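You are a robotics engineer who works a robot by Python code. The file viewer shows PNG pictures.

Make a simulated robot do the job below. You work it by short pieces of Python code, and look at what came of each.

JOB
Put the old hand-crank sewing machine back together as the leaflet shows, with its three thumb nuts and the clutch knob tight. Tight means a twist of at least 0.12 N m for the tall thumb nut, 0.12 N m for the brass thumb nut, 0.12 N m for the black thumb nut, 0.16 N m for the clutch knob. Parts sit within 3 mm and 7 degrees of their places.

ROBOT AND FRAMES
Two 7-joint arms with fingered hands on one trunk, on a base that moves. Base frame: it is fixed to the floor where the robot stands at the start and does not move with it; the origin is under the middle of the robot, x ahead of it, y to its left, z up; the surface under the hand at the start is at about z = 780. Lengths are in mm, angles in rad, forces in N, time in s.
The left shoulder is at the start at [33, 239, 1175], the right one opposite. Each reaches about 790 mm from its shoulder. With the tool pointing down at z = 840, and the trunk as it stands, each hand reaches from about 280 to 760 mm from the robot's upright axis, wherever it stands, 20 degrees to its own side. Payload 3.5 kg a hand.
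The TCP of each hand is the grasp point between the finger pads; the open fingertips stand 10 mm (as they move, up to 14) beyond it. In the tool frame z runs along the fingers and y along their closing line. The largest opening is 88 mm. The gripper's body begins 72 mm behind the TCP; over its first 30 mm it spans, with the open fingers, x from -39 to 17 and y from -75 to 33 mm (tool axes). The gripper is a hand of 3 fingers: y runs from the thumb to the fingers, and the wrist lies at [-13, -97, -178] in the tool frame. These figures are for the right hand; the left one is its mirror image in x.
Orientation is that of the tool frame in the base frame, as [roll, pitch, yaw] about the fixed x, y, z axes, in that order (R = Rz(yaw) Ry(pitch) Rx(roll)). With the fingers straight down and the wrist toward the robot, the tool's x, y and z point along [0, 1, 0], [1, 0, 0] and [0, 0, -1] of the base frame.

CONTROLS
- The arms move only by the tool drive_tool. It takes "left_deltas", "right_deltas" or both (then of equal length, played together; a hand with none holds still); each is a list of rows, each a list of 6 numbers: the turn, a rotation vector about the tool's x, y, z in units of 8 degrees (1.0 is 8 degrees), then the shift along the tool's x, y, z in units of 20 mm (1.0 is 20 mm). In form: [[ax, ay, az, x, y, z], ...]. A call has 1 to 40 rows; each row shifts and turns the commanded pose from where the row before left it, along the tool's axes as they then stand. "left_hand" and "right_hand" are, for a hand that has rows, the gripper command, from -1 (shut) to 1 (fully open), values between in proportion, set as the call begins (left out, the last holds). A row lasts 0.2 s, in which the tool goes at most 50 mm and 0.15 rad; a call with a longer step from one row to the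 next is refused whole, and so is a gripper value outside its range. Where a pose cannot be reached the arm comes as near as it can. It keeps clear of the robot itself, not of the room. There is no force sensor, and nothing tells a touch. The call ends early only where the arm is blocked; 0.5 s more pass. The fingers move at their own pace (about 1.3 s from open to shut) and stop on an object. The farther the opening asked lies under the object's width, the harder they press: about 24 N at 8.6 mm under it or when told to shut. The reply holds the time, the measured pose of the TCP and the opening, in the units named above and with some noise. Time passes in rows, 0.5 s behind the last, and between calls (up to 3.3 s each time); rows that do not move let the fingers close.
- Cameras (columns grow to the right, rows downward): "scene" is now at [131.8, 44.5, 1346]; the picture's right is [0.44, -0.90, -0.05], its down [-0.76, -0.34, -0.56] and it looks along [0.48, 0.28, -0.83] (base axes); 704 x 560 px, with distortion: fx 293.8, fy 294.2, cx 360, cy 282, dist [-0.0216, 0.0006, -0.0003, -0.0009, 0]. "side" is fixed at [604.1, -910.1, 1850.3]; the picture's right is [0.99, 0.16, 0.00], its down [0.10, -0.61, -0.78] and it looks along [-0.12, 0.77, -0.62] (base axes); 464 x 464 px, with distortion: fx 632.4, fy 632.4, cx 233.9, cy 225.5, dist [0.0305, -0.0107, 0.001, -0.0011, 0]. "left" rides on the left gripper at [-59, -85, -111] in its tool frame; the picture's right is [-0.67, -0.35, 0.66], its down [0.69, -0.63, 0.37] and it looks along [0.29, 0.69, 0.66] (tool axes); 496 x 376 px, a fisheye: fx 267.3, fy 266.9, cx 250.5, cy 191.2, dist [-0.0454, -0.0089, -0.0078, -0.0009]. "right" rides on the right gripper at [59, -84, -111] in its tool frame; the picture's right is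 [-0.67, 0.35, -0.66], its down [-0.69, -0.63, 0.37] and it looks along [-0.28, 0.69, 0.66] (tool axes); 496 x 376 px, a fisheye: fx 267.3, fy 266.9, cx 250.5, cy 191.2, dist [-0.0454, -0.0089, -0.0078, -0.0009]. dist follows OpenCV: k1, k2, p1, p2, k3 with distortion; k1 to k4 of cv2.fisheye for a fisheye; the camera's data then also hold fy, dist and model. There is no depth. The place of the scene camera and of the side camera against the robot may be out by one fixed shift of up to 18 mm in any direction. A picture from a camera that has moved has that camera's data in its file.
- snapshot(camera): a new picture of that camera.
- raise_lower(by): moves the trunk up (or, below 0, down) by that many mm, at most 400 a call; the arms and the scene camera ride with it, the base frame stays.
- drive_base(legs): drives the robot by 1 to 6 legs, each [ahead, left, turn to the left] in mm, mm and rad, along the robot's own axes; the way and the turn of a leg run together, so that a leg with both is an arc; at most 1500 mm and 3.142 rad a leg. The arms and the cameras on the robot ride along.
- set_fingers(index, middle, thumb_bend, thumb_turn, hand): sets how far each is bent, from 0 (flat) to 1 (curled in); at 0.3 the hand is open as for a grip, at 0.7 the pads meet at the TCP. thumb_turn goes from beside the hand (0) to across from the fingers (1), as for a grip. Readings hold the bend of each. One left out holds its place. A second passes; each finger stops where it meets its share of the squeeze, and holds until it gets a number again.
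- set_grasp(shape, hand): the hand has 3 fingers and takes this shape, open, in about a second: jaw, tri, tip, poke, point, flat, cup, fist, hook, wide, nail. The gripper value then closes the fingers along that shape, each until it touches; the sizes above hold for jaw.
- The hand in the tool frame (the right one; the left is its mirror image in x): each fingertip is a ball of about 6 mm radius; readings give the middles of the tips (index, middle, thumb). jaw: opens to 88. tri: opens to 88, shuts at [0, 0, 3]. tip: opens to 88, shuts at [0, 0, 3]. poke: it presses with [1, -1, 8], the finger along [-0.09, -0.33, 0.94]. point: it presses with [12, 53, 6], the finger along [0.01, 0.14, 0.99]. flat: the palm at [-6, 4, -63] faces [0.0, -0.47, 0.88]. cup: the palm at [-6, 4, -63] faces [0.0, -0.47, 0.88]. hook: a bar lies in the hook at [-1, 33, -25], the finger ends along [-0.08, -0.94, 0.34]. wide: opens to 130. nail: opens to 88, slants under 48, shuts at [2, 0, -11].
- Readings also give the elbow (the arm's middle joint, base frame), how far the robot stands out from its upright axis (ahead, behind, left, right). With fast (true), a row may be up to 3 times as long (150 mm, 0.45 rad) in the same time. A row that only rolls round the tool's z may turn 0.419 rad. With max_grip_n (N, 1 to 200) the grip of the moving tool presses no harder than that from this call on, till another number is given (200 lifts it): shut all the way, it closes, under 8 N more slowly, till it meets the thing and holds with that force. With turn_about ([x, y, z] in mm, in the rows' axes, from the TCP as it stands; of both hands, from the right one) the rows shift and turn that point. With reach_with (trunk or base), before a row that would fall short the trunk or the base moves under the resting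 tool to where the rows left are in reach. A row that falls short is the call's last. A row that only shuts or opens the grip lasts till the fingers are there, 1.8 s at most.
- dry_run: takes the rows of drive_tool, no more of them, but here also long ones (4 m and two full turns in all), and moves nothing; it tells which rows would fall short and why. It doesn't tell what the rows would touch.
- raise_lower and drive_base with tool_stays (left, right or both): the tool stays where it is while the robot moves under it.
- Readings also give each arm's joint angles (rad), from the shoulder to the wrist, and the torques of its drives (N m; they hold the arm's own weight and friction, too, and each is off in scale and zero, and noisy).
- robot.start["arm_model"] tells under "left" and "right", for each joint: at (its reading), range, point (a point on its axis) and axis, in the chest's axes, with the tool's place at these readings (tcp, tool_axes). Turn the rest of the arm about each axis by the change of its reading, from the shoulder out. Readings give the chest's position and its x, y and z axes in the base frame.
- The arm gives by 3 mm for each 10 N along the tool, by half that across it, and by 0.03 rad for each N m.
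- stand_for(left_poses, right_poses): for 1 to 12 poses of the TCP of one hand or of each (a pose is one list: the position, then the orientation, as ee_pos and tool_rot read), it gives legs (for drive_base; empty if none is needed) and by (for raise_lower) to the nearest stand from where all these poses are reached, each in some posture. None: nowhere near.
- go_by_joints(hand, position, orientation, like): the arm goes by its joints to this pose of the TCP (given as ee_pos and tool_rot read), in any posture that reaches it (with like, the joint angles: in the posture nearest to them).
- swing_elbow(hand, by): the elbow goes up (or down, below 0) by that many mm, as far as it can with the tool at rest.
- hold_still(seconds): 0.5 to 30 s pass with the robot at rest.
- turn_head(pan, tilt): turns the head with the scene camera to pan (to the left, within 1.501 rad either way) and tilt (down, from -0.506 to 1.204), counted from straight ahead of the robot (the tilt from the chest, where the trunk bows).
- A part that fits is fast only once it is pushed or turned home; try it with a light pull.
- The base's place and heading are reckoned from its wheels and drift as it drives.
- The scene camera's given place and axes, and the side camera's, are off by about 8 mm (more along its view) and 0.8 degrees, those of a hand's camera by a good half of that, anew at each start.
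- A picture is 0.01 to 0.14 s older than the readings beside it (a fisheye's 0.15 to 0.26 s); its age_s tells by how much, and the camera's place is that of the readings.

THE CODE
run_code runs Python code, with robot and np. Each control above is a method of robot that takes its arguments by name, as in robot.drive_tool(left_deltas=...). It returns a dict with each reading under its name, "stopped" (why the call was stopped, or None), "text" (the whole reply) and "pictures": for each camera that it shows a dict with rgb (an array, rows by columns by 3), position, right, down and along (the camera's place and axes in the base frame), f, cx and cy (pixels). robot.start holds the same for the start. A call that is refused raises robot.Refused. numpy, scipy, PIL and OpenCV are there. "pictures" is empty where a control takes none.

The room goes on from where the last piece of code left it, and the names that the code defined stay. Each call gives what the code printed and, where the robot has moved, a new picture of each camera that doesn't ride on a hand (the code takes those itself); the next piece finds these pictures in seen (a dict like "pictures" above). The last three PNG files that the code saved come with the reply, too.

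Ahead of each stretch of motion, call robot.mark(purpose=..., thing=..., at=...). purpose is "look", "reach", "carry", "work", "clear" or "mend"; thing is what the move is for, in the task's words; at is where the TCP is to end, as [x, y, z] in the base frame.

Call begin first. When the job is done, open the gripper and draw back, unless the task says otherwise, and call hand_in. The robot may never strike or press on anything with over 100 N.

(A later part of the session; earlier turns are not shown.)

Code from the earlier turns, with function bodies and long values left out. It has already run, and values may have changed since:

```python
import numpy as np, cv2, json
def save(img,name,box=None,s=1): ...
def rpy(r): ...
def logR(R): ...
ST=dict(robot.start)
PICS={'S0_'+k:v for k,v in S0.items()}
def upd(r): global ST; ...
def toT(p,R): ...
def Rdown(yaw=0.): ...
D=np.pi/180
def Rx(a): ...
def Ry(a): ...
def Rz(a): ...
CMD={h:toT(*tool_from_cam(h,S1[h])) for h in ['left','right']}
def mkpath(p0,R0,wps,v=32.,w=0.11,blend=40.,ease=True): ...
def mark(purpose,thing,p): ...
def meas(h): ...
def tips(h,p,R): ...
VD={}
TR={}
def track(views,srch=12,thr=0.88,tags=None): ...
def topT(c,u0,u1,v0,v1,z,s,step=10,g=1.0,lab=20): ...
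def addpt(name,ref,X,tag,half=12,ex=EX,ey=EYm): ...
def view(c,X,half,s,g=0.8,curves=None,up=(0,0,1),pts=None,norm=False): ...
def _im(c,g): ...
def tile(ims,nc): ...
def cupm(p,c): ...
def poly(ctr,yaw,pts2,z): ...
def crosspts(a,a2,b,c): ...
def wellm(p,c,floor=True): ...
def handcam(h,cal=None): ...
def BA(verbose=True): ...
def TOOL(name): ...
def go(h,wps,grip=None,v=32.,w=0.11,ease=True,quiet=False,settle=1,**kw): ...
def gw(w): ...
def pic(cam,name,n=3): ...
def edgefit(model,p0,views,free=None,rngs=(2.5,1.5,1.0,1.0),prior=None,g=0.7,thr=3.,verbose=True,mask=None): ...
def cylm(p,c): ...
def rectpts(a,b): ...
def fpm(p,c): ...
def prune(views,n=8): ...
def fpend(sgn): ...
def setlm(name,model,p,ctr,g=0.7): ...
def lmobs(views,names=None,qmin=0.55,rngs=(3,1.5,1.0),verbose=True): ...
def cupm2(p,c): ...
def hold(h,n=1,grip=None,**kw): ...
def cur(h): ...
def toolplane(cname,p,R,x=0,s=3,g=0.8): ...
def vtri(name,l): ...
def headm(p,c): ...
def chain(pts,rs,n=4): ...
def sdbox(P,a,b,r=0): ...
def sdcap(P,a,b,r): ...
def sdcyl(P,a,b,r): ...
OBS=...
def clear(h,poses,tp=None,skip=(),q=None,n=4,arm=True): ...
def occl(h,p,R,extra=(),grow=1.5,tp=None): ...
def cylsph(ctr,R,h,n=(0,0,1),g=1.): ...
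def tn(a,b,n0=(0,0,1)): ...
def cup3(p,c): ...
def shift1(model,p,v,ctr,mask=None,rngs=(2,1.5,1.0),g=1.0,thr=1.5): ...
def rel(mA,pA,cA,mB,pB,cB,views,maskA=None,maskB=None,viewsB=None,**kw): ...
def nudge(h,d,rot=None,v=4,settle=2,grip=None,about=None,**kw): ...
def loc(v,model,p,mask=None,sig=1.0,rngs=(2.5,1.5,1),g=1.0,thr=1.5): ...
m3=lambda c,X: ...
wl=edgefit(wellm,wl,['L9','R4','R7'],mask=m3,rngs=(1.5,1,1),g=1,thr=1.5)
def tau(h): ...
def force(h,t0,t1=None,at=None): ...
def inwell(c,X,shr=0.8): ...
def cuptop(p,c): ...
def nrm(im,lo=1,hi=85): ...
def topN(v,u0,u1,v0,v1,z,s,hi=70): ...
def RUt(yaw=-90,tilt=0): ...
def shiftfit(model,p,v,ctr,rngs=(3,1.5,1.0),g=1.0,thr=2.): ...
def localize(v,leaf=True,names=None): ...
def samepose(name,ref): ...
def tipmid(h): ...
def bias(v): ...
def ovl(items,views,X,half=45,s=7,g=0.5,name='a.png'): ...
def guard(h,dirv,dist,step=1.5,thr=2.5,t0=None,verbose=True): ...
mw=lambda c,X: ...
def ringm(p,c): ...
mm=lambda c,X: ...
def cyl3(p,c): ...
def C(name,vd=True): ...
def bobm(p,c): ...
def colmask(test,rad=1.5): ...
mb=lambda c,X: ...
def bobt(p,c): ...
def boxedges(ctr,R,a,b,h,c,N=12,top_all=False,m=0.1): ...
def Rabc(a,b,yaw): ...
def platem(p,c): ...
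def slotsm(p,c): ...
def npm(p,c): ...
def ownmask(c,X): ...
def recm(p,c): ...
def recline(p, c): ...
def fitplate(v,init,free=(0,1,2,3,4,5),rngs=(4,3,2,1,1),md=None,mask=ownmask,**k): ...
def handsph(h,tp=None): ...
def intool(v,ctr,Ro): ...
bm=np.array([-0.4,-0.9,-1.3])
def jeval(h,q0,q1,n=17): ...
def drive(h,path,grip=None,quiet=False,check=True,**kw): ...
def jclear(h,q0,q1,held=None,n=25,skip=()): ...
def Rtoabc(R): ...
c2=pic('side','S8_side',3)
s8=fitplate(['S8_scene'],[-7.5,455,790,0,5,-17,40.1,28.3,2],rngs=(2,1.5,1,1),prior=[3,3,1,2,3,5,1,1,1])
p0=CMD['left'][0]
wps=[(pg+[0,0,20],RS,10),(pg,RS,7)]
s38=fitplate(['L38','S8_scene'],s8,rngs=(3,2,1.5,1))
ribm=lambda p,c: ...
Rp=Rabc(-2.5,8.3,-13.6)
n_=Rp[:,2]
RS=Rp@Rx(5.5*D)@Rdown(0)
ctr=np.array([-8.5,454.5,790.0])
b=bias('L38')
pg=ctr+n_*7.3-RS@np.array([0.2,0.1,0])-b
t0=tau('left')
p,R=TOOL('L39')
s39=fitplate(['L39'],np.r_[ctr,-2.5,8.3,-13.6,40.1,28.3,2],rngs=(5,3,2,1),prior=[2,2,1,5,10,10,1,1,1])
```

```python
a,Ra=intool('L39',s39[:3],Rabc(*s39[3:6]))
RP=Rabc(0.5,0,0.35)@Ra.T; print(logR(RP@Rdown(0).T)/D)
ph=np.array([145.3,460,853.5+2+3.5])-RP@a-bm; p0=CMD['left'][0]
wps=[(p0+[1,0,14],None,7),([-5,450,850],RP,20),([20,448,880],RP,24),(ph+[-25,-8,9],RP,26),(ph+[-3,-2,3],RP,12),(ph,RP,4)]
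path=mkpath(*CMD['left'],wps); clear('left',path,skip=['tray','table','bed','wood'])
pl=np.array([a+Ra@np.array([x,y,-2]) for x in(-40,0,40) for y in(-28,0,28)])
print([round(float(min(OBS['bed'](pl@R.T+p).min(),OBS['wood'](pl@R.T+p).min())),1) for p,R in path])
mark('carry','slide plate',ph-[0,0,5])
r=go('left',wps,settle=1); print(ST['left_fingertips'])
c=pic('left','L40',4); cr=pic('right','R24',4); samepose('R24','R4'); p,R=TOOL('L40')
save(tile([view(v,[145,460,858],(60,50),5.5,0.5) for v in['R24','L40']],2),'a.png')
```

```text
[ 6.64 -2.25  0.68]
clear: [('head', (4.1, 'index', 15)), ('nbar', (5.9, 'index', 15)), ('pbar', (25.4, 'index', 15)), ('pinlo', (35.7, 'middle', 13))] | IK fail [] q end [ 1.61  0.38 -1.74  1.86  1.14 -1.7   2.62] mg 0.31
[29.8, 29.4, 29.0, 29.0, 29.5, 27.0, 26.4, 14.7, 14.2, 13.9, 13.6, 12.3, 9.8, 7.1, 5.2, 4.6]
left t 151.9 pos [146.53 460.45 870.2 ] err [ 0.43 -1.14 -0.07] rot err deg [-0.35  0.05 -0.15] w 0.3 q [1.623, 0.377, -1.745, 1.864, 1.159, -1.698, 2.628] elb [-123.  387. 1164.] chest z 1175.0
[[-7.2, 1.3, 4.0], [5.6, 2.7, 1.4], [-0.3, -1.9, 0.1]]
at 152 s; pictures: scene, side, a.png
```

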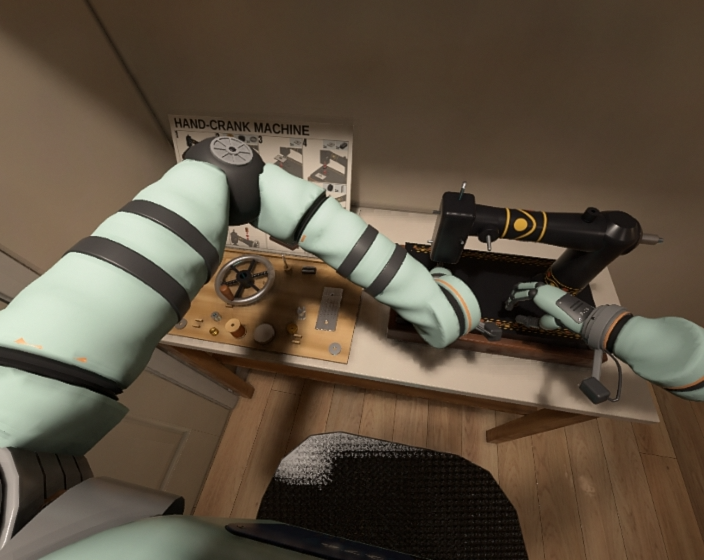

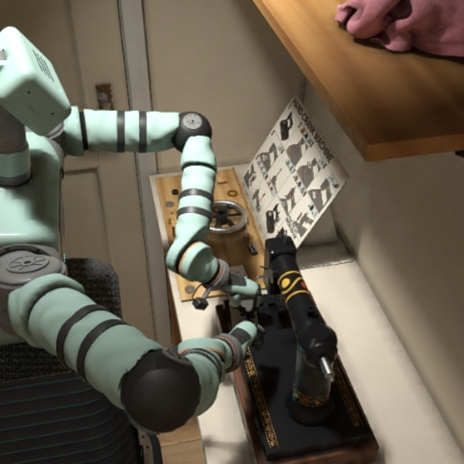

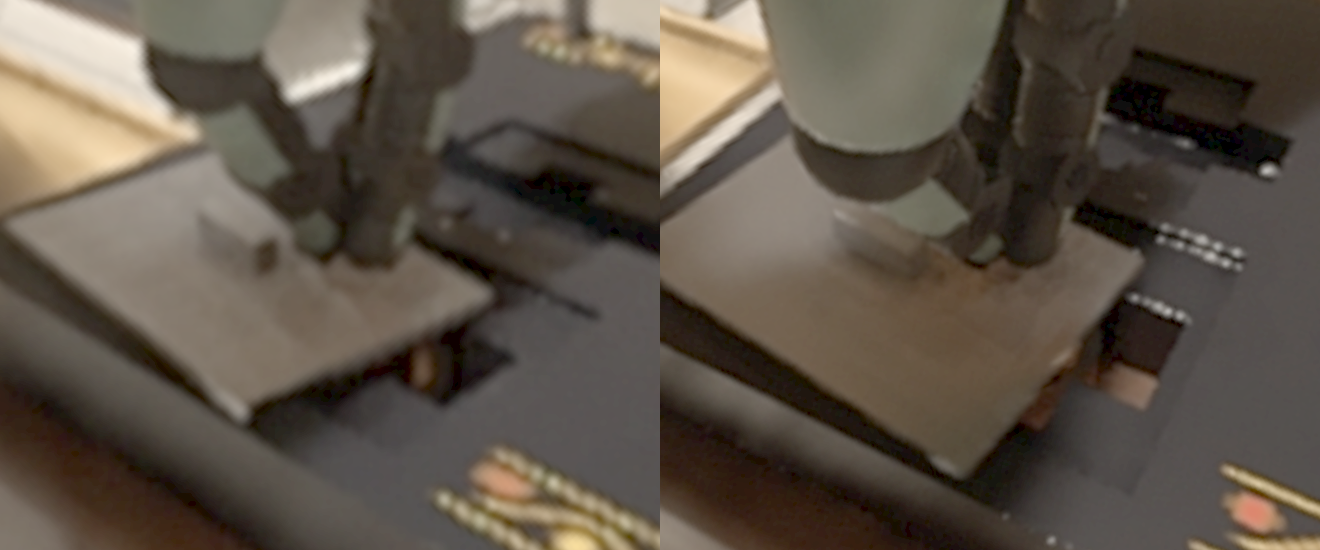

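```python
r=upd(robot.hold_still(seconds=0.5))
c=pic('left','L41',5); cr=pic('right','R25',5); samepose('R25','R4'); p,R=TOOL('L41')
save(tile([view(v,[135,455,858],(65,50),5,0.5) for v in['R25','L41']],2),'a.png')
save(np.hstack([topT(v,70,200,405,510,855,5,g=0.5,lab=10) for v in['R25','L41']]),'b.png')
```

```text
at 152 s; pictures: scene, side, a.png, b.png
```

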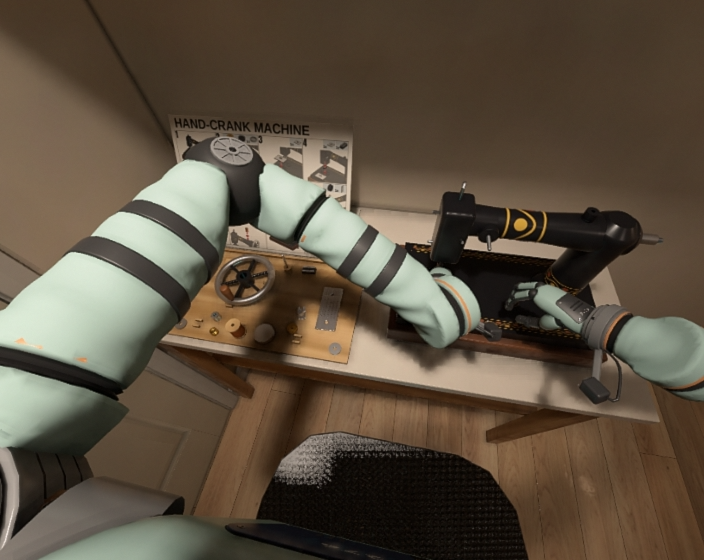

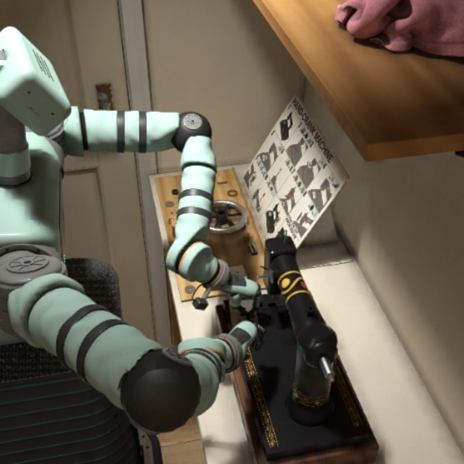

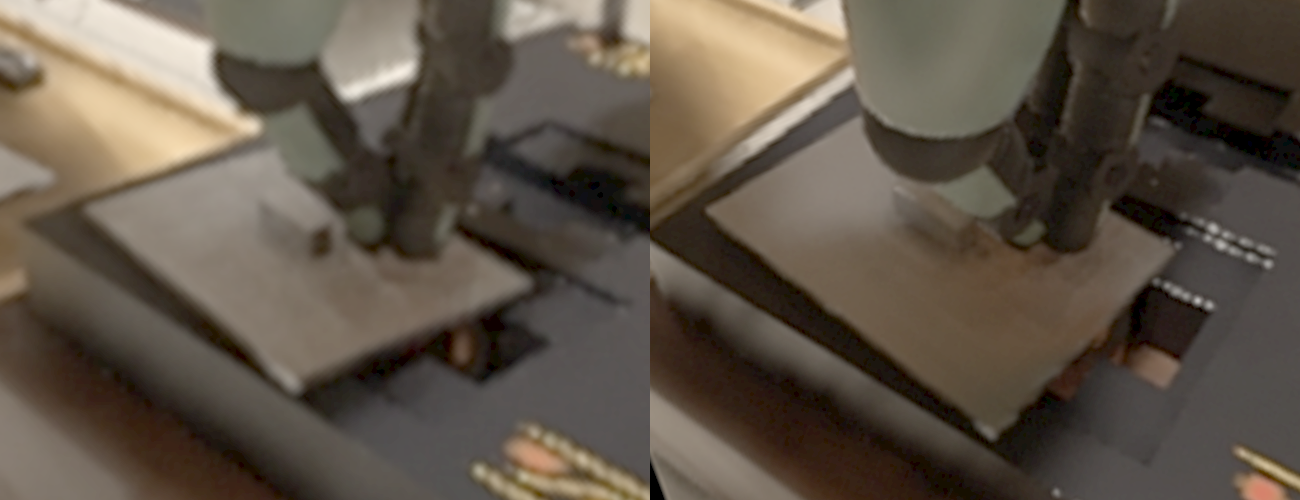

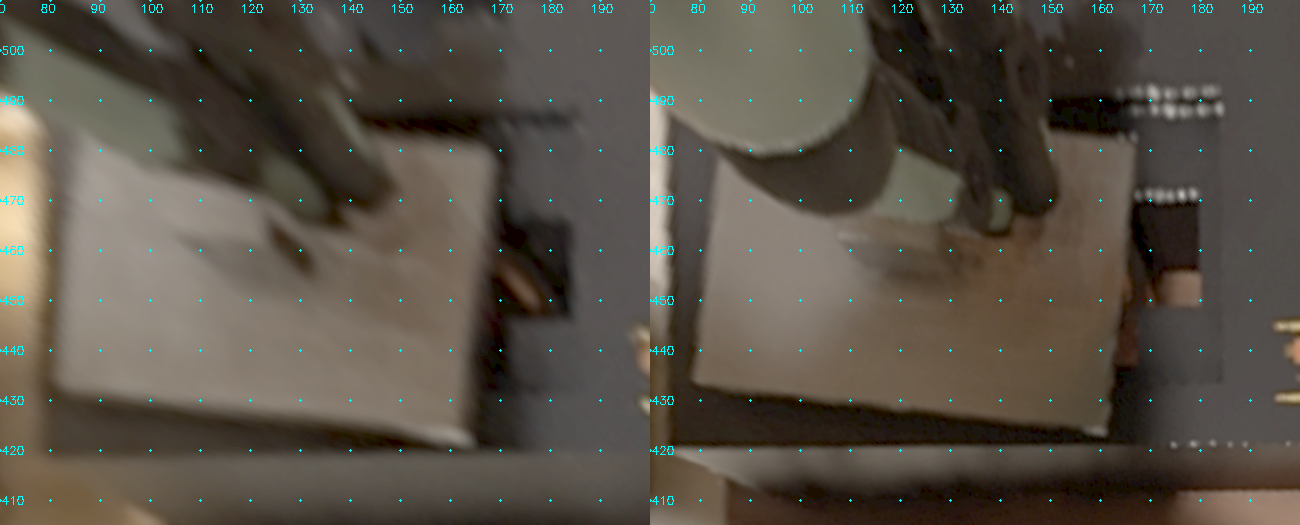

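```python
for i,u in enumerate([202,219,236,253,270,287]):
    addpt('gold%d'%i,'L37',[u,437,853.5],'gold',half=9)
gv=['L37','L41','L40','L14','L18','L26','L20','L23','R4','S1_right','S8_scene']
track(gv,srch=5,thr=0.8,tags=['gold']); print({k:list(t['obs']) for k,t in TR.items() if t.get('tag')=='gold'})
for v in['L18','L26','L20','L23','L37']: lmobs([v],['well'],qmin=0.33,verbose=False)
res,ks=BA(gv); print([TR['gold%d'%i]['X'] for i in range(6)],TR['lm_well']['X'])
```

```text
{'gold0': ['L37', 'L41', 'L40', 'L14', 'L18', 'L26', 'L20', 'L23', 'R4', 'S1_right'], 'gold1': ['L37', 'L41', 'L40', 'L14', 'L18', 'L26', 'L20', 'L23', 'R4'], 'gold2': ['L37', 'L41', 'L40', 'L14', 'L18', 'L26', 'L20', 'L23', 'R4'], 'gold3': ['L37', 'L41', 'L40', 'R4'], 'gold4': ['L37', 'L41', 'L40', 'R4'], 'gold5': ['L37']}
map shift [-0.06 -0.39  0.12]
left rot deg [-0.06  0.35 -0.12] t [-0.13  0.77 -0.93] sd [0.05 0.05 0.04] [0.3  0.25 0.33]
right rot deg [-0.55 -0.22 -0.22] t [-4.4  -7.75  1.64] sd [0.08 0.08 0.05] [0.35 0.41 0.56]
scene rot deg [-0.14  0.12  0.86] t [-12.18  -9.99 -13.25] sd [0.11 0.1  0.09] [0.85 0.92 0.72]
{0: (array([-1.6 , -0.49]), np.float64(0.1))} tip res [[0.0, -1.2], [2.2, 2.5], [0.3, -0.6], [-2.1, -1.2]]
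  L37 5 med res 0.11 vd [0.06 0.   0.01] [-0.21  0.77  0.81]
  L41 5 med res 0.13 vd [-0.05 -0.05 -0.04] [ 0.86 -0.64 -0.33]
  L40 5 med res 0.09 vd [-0.03 -0.06 -0.04] [ 0.94 -0.4  -0.11]
  L14 4 med res 0.12 vd [ 0.04 -0.03 -0.  ] [0.15 0.38 0.4 ]
  L18 4 med res 0.09 vd [-0.01  0.06  0.02] [-0.38  0.01 -0.53]
  L26 4 med res 0.22 vd [-0.03  0.01  0.  ] [-0.36 -0.4  -0.04]
  L20 4 med res 0.16 vd [-0.07  0.05 -0.03] [-0.04 -0.66 -0.83]
  L23 4 med res 0.27 vd [ 0.03 -0.    0.05] [ 0.13  0.56 -0.11]
  R4 9 med res 0.14 vd [ 0.01  0.05 -0.03] [-0.56  0.25 -0.01]
  S1_right 148 med res 0.07 vd [ 0.02  0.06 -0.01] [-0.36  0.16  0.18]
  S8_scene 40 med res 0.07 vd [ 0.01  0.01 -0.  ] [-0.07  0.1  -0.18]
[array([202.21, 437.03, 855.26]), array([219.06, 436.98, 855.35]), array([235.94, 437.05, 855.28]), array([252.91, 437.39, 854.82]), array([269.7 , 437.16, 855.16]), array([286.94, 436.61, 853.62])] [145.15 460.56 851.52]
at 152 s; pictures: none, as the robot has not moved
```

```python
for k,c in PICS.items():
    if 'same' in c: VD[k]=np.zeros(6)
def bothmask(c,X):
    m=ownmask(c,X)
    if c['cam']=='right' and 'st' in c:
        s=c['st']; p,R=toT(np.array(s['left_ee_pos']),rpy(s['left_tool_rot'])); m=m*occl('left',p,R,tp=s['left_fingertips'])(c,X)
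    return m
wl=edgefit(wellm,wl,['L14','L18','L26','L37','R4'],rngs=(1.5,1,1),g=1,thr=1.0,mask=bothmask)
rc=edgefit(recline,[145.2,460.5,854,0.35,40.45,28.75,2.2],['L14','L18','L26','L20','L37','R4'],rngs=(1.2,1,1),g=0.5,mask=bothmask,thr=1.0,prior=[5,5,0.5,2,5,5,0.3])
s41=fitplate(['L41','R25'],[124,456,856,0,0,-7,40.1,28.3,2],mask=bothmask,rngs=(3,2,1,1))
ovl([(platem,s41,bothmask),(recline,rc,bothmask)],['R25','L41'],[135,455,858],(65,50),5)
```

```text
fit [145.11 460.66 851.46   0.7   22.84  35.97  10.98 831.42] sd [0.08 0.1  0.1  0.12 0.07 0.13 0.09 0.27] q 0.53 used ['39/64', '43/64', '39/64', '25/64', '74/75']
fit [145.08 460.59 854.37   0.57  40.69  28.77   2.24] sd [0.05 0.08 0.08 0.11 0.05 0.06 0.1 ] q 0.48 used ['58/96', '61/96', '51/96', '63/96', '50/96', '77/96']
fit [126.66 453.91 857.72  -0.62   0.16  -5.96  40.1   28.3    2.  ] sd [0.24 0.25 0.26 0.39 0.2  0.31] q 0.61 used ['32/48', '36/48']
at 152 s; pictures: a.png
```

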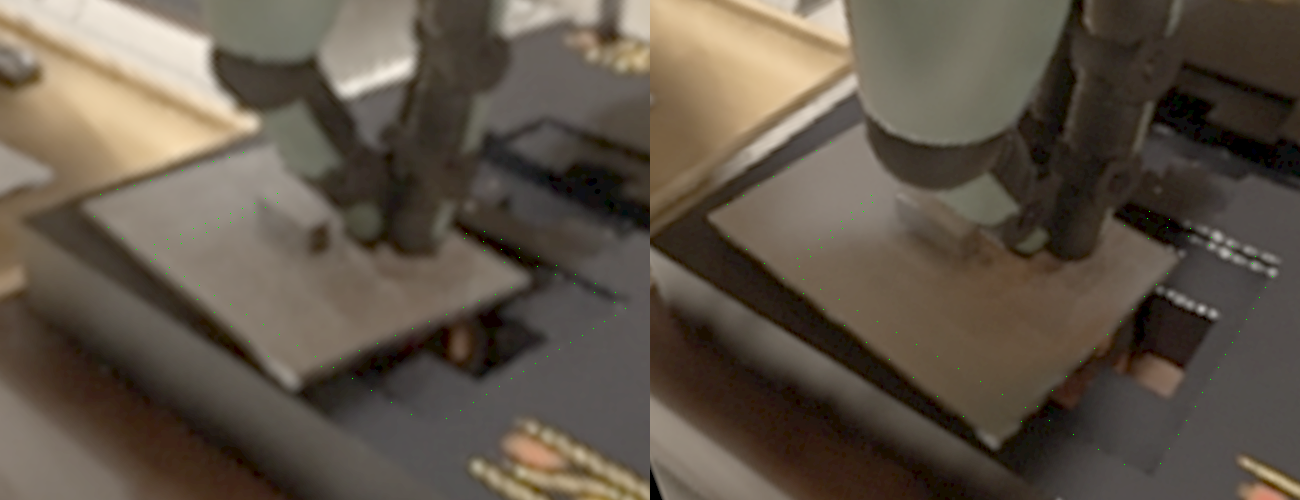

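```python
import inspect
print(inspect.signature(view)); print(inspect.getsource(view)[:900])
save(tile([C('L41')['rgb'],C('R25')['rgb']],2),'a.png',s=1.5)
ovl([(platem,s41,None),(recline,rc,None)],['L41','R25'],[137,458,856],half=65,s=5,g=0.8,name='b.png')
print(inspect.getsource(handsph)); print(ST.keys())
```

```text
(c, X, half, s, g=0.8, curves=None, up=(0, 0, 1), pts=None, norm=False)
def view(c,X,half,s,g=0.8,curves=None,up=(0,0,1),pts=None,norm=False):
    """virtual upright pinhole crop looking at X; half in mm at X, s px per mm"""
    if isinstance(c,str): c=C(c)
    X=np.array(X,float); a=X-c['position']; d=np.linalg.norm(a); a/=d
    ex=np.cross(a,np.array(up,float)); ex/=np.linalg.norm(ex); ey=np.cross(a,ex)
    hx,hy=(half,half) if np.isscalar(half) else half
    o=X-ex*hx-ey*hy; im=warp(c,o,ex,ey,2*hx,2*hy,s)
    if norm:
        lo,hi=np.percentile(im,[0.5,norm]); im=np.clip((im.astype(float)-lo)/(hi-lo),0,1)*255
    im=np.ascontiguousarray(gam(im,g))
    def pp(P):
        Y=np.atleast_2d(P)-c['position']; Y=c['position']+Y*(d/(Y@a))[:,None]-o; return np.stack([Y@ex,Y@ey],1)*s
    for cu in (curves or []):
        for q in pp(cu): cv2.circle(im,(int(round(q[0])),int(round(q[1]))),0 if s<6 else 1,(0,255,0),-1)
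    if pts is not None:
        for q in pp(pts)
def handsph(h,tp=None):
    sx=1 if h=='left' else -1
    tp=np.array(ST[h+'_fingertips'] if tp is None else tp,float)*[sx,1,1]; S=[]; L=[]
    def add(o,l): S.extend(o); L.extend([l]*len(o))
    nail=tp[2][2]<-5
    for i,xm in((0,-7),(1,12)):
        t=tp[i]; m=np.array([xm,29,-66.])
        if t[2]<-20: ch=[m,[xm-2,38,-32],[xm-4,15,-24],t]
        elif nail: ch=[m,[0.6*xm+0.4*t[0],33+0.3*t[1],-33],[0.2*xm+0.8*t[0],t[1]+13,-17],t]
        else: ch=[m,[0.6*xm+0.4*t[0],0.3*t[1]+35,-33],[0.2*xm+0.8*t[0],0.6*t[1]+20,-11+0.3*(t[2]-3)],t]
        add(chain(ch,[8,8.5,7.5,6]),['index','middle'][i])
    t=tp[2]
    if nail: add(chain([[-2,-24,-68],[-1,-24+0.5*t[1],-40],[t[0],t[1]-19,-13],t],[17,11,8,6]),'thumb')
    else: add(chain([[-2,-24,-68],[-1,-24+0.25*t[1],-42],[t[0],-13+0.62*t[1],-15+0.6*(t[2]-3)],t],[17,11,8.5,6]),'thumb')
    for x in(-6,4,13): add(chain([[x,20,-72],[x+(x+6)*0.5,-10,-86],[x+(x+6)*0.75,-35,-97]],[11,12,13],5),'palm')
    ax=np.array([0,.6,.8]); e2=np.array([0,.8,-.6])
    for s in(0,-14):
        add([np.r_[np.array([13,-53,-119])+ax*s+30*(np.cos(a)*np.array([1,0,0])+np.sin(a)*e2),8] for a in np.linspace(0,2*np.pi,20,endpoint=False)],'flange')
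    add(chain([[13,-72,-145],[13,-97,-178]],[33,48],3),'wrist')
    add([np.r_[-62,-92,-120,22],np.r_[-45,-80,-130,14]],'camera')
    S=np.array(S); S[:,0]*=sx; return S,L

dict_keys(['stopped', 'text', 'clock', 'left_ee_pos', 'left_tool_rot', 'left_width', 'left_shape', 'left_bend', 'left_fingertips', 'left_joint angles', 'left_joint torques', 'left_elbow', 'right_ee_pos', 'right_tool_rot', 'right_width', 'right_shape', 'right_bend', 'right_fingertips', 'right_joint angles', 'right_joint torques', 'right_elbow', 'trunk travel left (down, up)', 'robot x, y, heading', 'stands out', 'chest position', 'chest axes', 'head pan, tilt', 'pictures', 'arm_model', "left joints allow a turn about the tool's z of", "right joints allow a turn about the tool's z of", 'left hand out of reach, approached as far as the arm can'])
at 152 s; pictures: a.png, b.png
```

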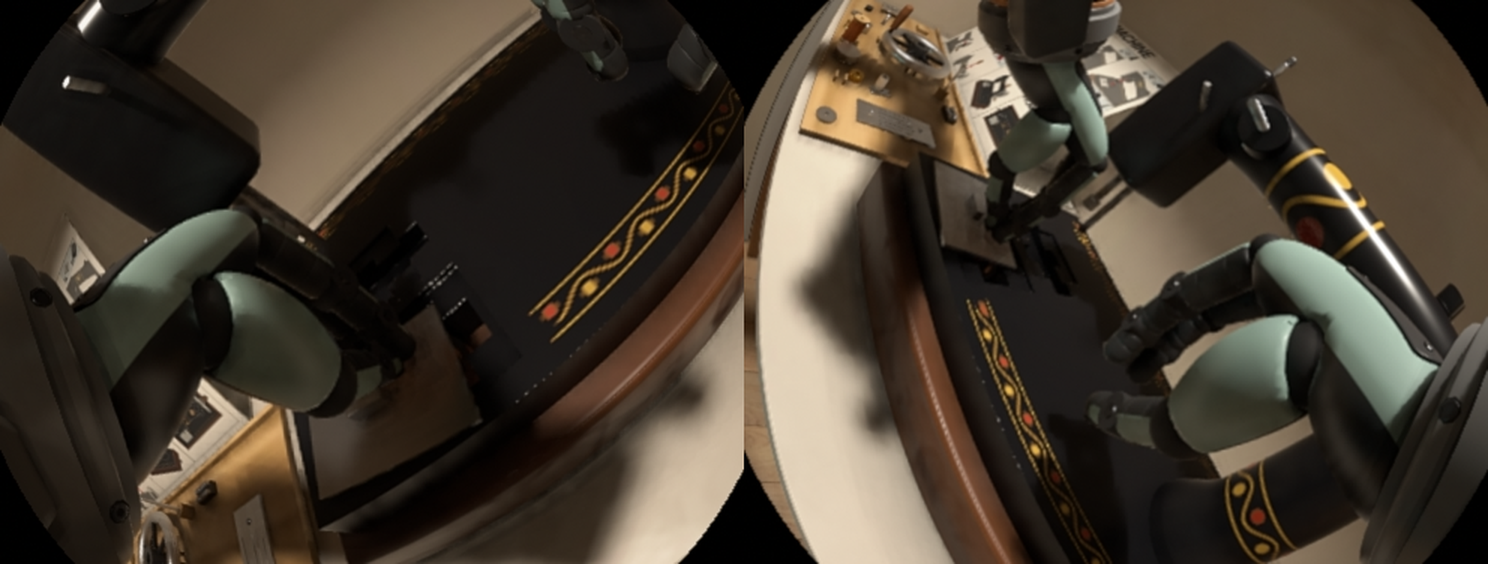

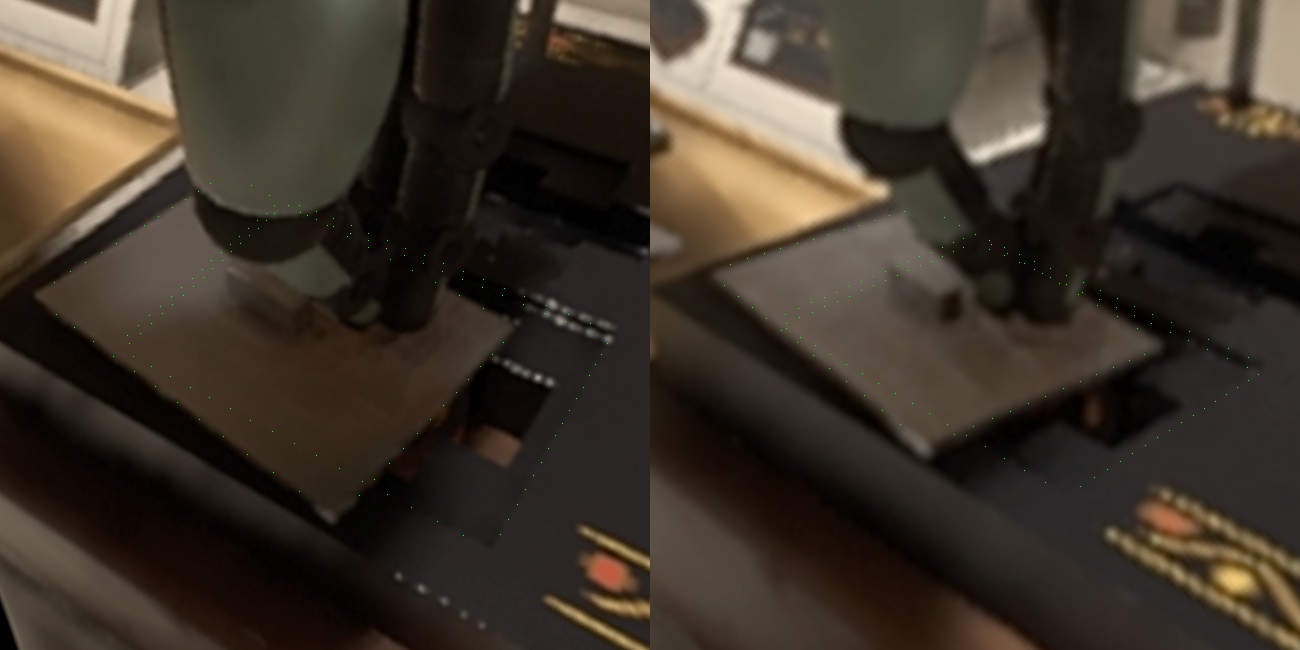

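```python
Rg=Rz(-6*D)@Rx(5*D)@Rdown(0)
pg=np.array([126.7,453.7,866.3])-bm
clear('left',[(pg,Rg)])
mark('mend','slide plate',pg)
go('left',[(CMD['left'][0]+[-1,-1,4],None,3),(pg+[0,0,4],Rg,8),(pg+[0,0,2.0],Rg,3)],grip=gw(20),settle=2,max_grip_n=5)
print(ST['left_fingertips'], tips('left',*meas('left')))
pic('left','L42'); pic('right','R26'); samepose('R26','R4')
ovl([(platem,s41,None),(recline,rc,None),(ribm,s41,None)],['L42','R26'],[137,458,856],half=55,s=6,g=0.8,name='b.png')
```

```text
clear: [('bed', (4.2, 'index', 0)), ('head', (10.7, 'middle', 0)), ('nbar', (14.4, 'index', 0)), ('wood', (24.7, 'index', 0))] | IK fail [] q end [ 1.62  0.46 -1.77  1.93  1.09 -1.6   2.49] mg 0.51
left t 155.2 pos [128.84 454.25 869.6 ] err [ 1.74 -0.35 -0.  ] rot err deg [ 0.02 -0.    0.11] w 21.0 q [1.623, 0.454, -1.761, 1.937, 1.108, -1.62, 2.494] elb [-150.  388. 1169.] chest z 1175.0
[[-7.4, 16.4, 3.2], [6.9, 16.6, 3.5], [-1.0, -16.7, 3.1]] [[137.91 470.02 867.85]
 [123.7  471.72 867.57]
 [128.16 437.87 865.05]]
at 155 s; pictures: scene, side, b.png
```

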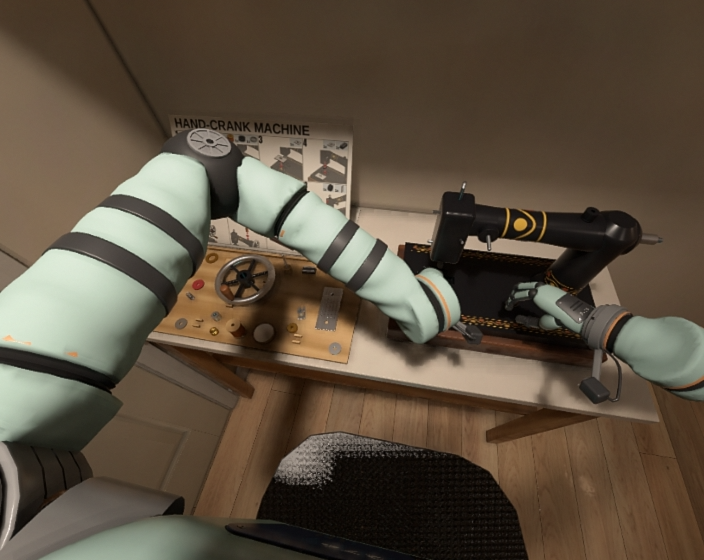

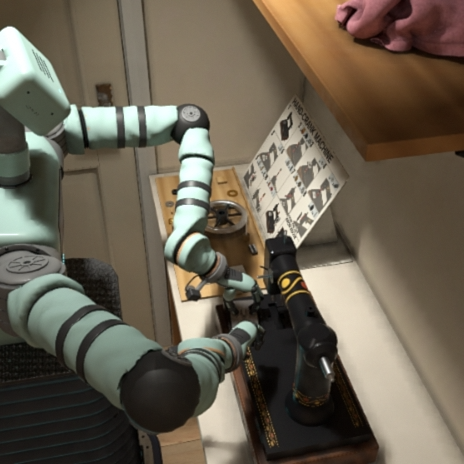

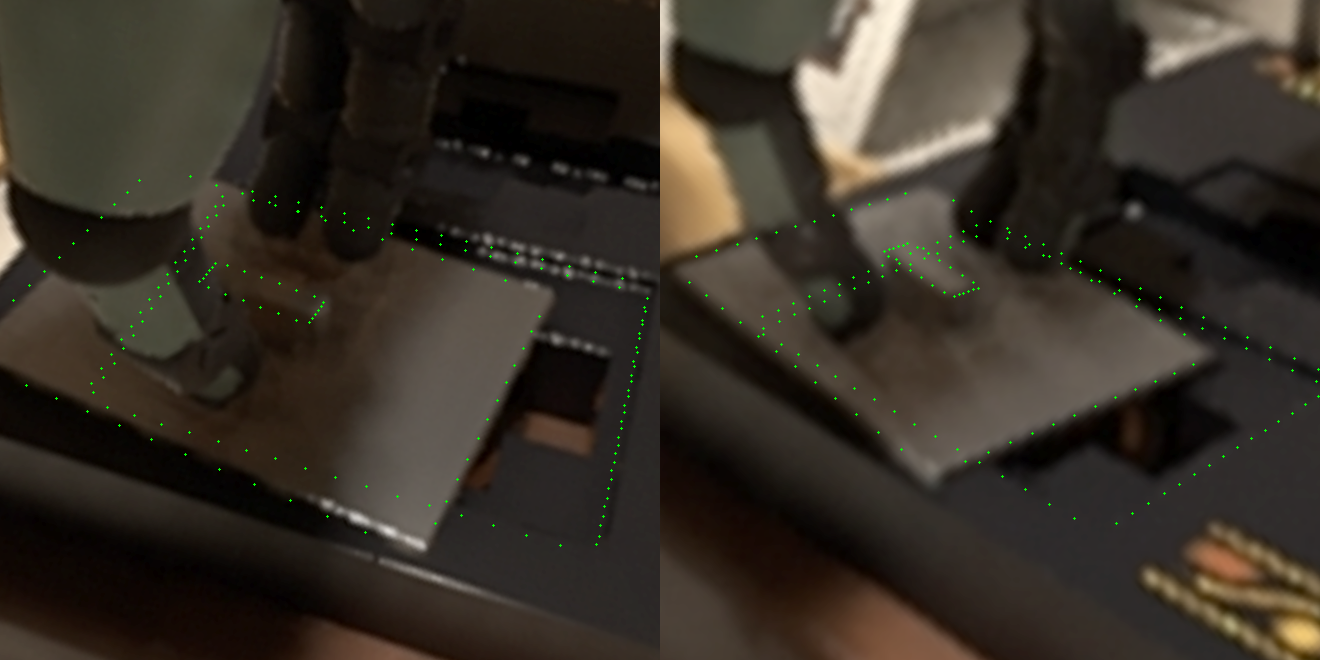

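```python
t0=tau('left')
print(bias('L42'))
nudge('left',[-1.2,0,-2.3],v=1.2,settle=3,grip=-1,max_grip_n=5)
print(force('left',t0),ST['left_fingertips'], tips('left',*meas('left')))
pic('left','L43'); pic('right','R27'); samepose('R27','R4')
ovl([(platem,s41,None),(recline,rc,None),(ribm,s41,None)],['L43','R27'],[137,458,856],half=55,s=6,g=0.8,name='b.png')
```

```text
[ 0.44  0.53 -0.12]
left t 157.2 pos [125.78 454.65 869.1 ] err [-0.12  0.05  1.8 ] rot err deg [ 0.08 -0.01 -0.  ] w 1.0 q [1.62, 0.459, -1.763, 1.941, 1.101, -1.616, 2.494] elb [-150.  387. 1168.] chest z 1174.9
[ 0.38 -1.53  5.22] [[-7.6, 6.5, 3.2], [5.9, 6.8, 4.4], [-0.3, -8.2, 3.5]] [[134.05 460.58 866.49]
 [120.67 462.39 865.32]
 [125.26 446.8  864.89]]
at 157 s; pictures: scene, side, b.png
```

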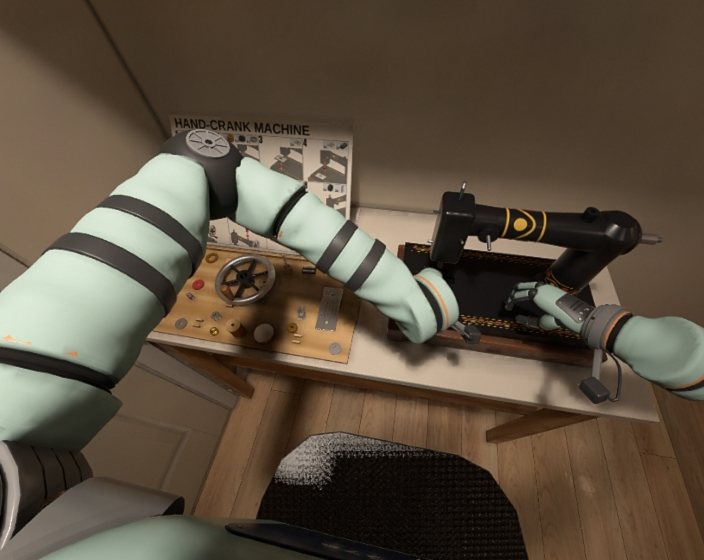

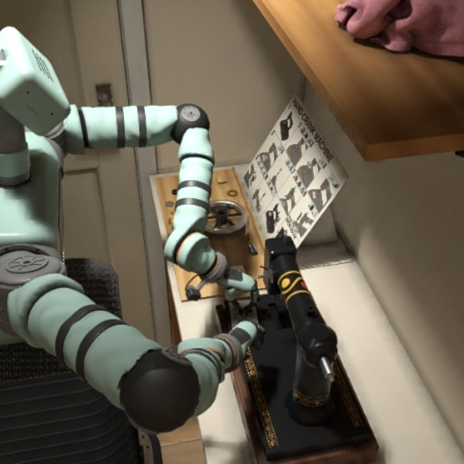

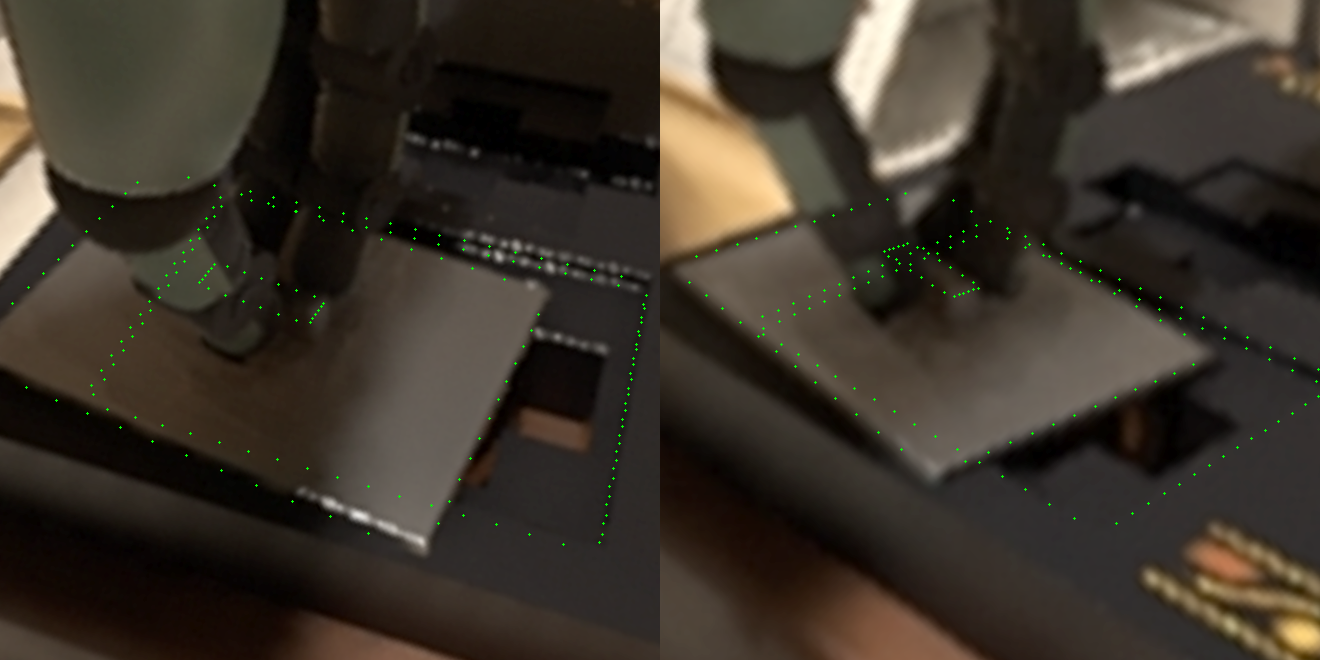

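```python
mark('carry','slide plate',[145.1,460.6,866])
p,R=CMD['left']
d=np.array([145.08-126.66,460.59-453.91,0])
Rn=Rz(6.5*D)@R
go('left',[(p+[0,0,0.6],None,1),(p+d+[-4,0,0.6],Rn,4)],w=0.04,settle=2)
print(force('left',t0),ST['left_fingertips'], tips('left',*meas('left')))
pic('left','L44'); pic('right','R28'); samepose('R28','R4')
s44=s41.copy(); s44[:2]=[141.1,460.6]; s44[5]=0.5
loc('L44',recline,rc,mask=ownmask) if False else None
ovl([(platem,s44,None),(recline,rc,None)],['L44','R28'],[143,460,856],half=55,s=6,g=0.8,name='b.png')
ovl([],['L44','R28'],[143,460,856],half=55,s=6,g=0.6,name='a.png')
```

```text
left t 159.5 pos [140.26 461.94 867.7 ] err [-0.06  0.66 -0.2 ] rot err deg [-0.21  0.17  0.2 ] w 2.1 q [1.63, 0.377, -1.74, 1.848, 1.213, -1.707, 2.585] elb [-127.  388. 1165.] chest z 1174.0
[-1.5  -0.28  1.3 ] [[-8.4, 6.1, 2.9], [7.4, 6.9, 4.5], [0.0, -8.4, 2.2]] [[148.57 468.36 865.29]
 [132.76 469.1  863.81]
 [140.35 453.75 864.81]]
at 159 s; pictures: scene, side, b.png, a.png
```

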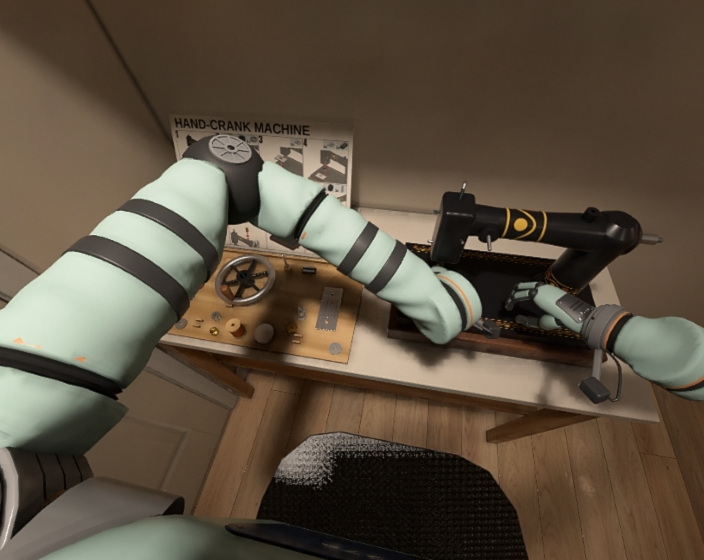

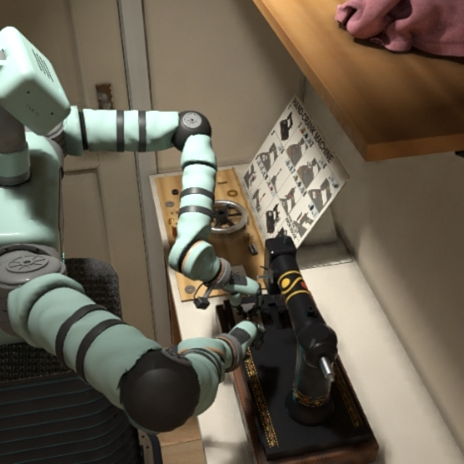

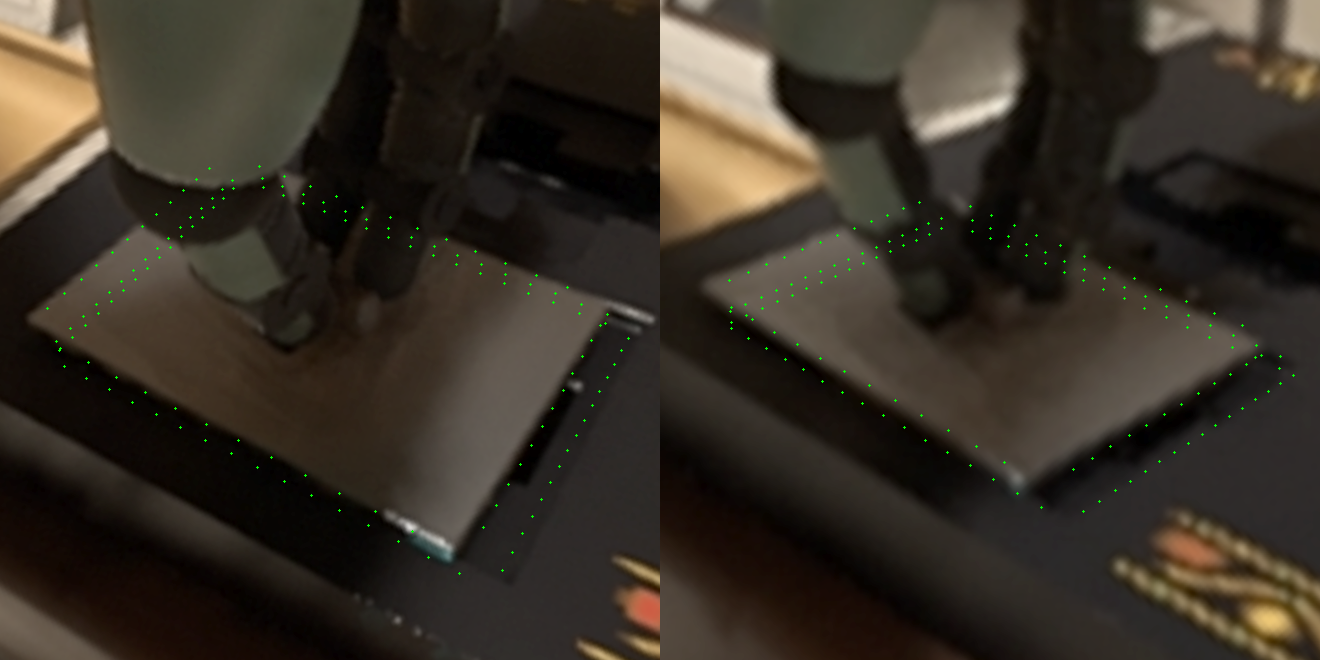

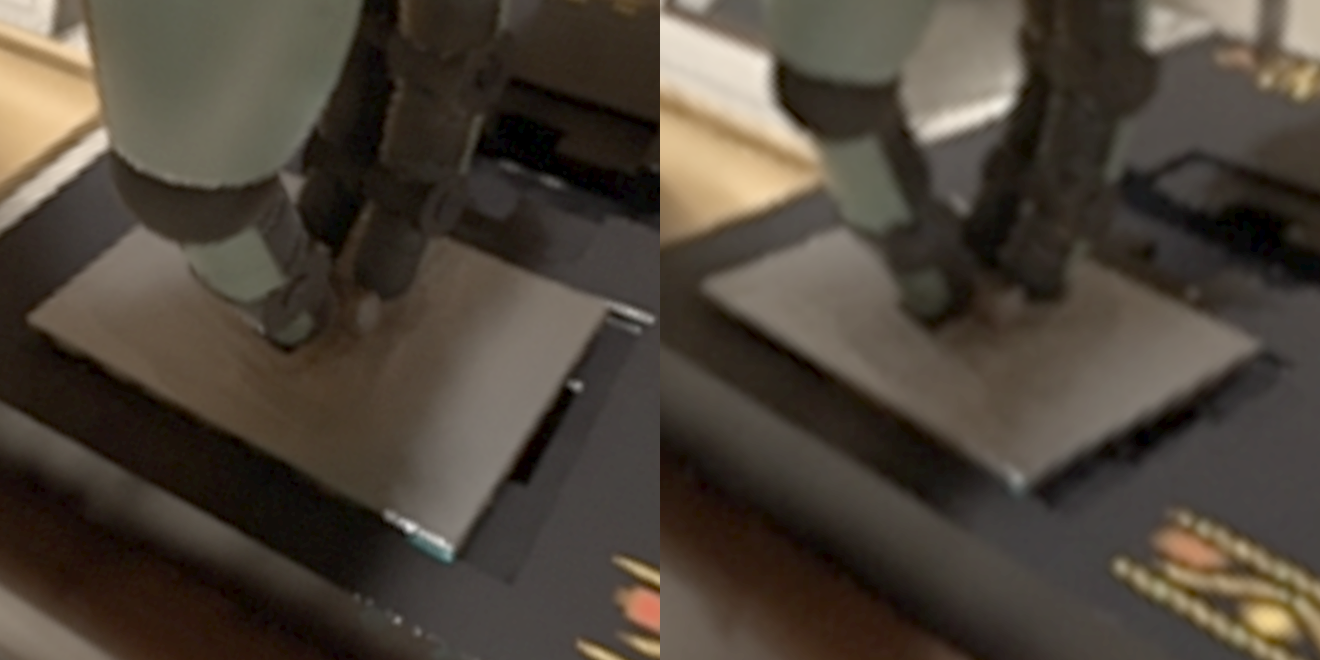

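```python
loc('L44',recline,rc,mask=lambda c,X: ownmask(c,X)*(X[:,0]>183))
s44=fitplate(['L44','R28'],s44,rngs=(3,2,1,1),mask=bothmask)
print(s44); 
for v in ['L44','R28']: fitplate([v],s44,free=(0,1,5),rngs=(2,1,1),mask=bothmask)
ovl([(platem,s44,None),(recline,rc,None)],['L44','R28'],[143,460,856],half=55,s=6,g=0.6,name='b.png')
```

```text
loc L44 [-1.76 -0.01  0.05] q 0.10
fit [140.2  460.72 858.55  -1.29  -0.33  -1.27  40.1   28.3    2.  ] sd [0.22 0.23 0.27 0.35 0.31 0.32] q 0.41 used ['24/48', '19/48']
[140.2  460.72 858.55  -1.29  -0.33  -1.27  40.1   28.3    2.  ]
fit [139.4  460.74 858.55  -1.29  -0.33  -1.29  40.1   28.3    2.  ] sd [0.24 0.09 0.25] q 0.42 used ['20/48']
fit [140.01 458.58 858.55  -1.29  -0.33  -1.04  40.1   28.3    2.  ] sd [0.23 0.22 0.61] q 0.71 used ['36/48']
at 159 s; pictures: b.png
```

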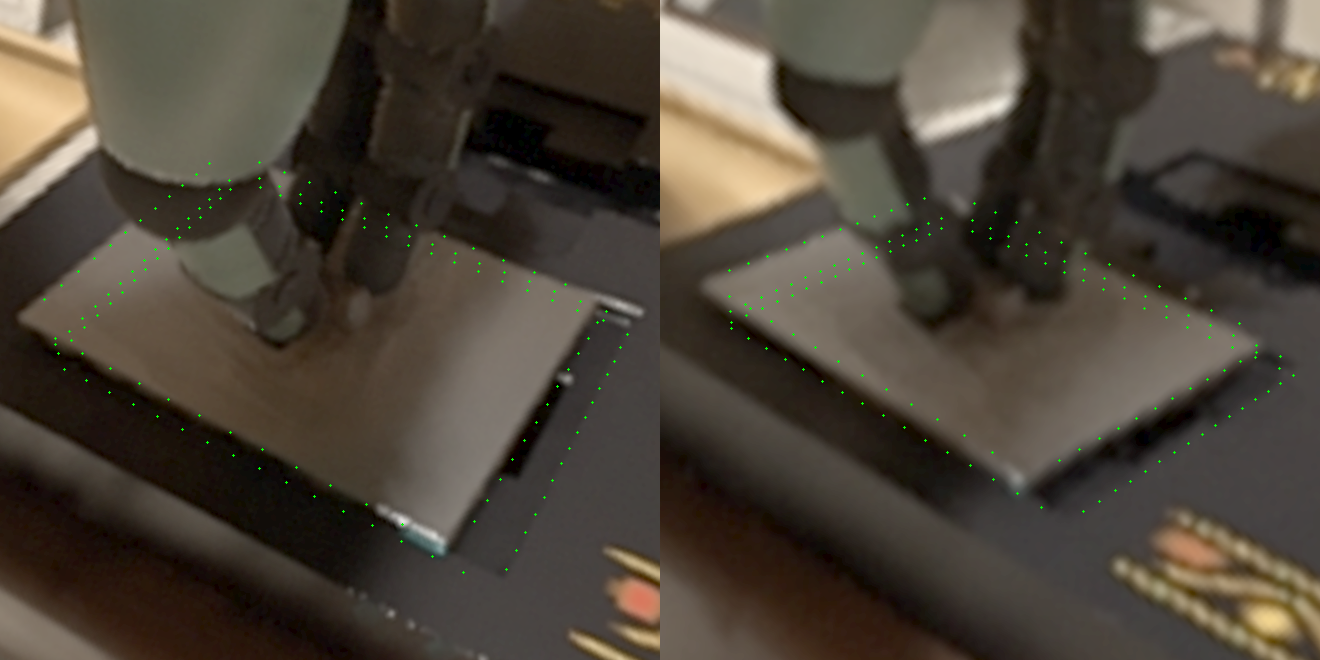

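```python
q=s44.copy(); q[2]=857.6; q[3]=q[4]=0; q[1]=460
a=fitplate(['R28'],q,free=(0,1,5),rngs=(2,1,1),mask=bothmask)
b=fitplate(['L44'],q,free=(0,1,5),rngs=(2,1,1),mask=bothmask)
save(tile([topT(C(v),95,195,422,500,854.4,7) for v in ['L44','R28']],2),'a.png') if False else None
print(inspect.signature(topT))
ims=[]
for v in ['L44','R28']:
    for X in ([183,432,855],[183,489,855],[104,432,855]):
        ims.append(view(v,X,14,15,0.6,norm=99.5))
save(tile(ims,3),'a.png')
```

```text
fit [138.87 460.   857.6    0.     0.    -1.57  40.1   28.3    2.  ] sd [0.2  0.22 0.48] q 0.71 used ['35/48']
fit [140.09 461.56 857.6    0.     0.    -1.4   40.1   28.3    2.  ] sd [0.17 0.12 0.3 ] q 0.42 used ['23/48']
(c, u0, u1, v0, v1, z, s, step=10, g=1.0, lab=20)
at 159 s; pictures: a.png
```

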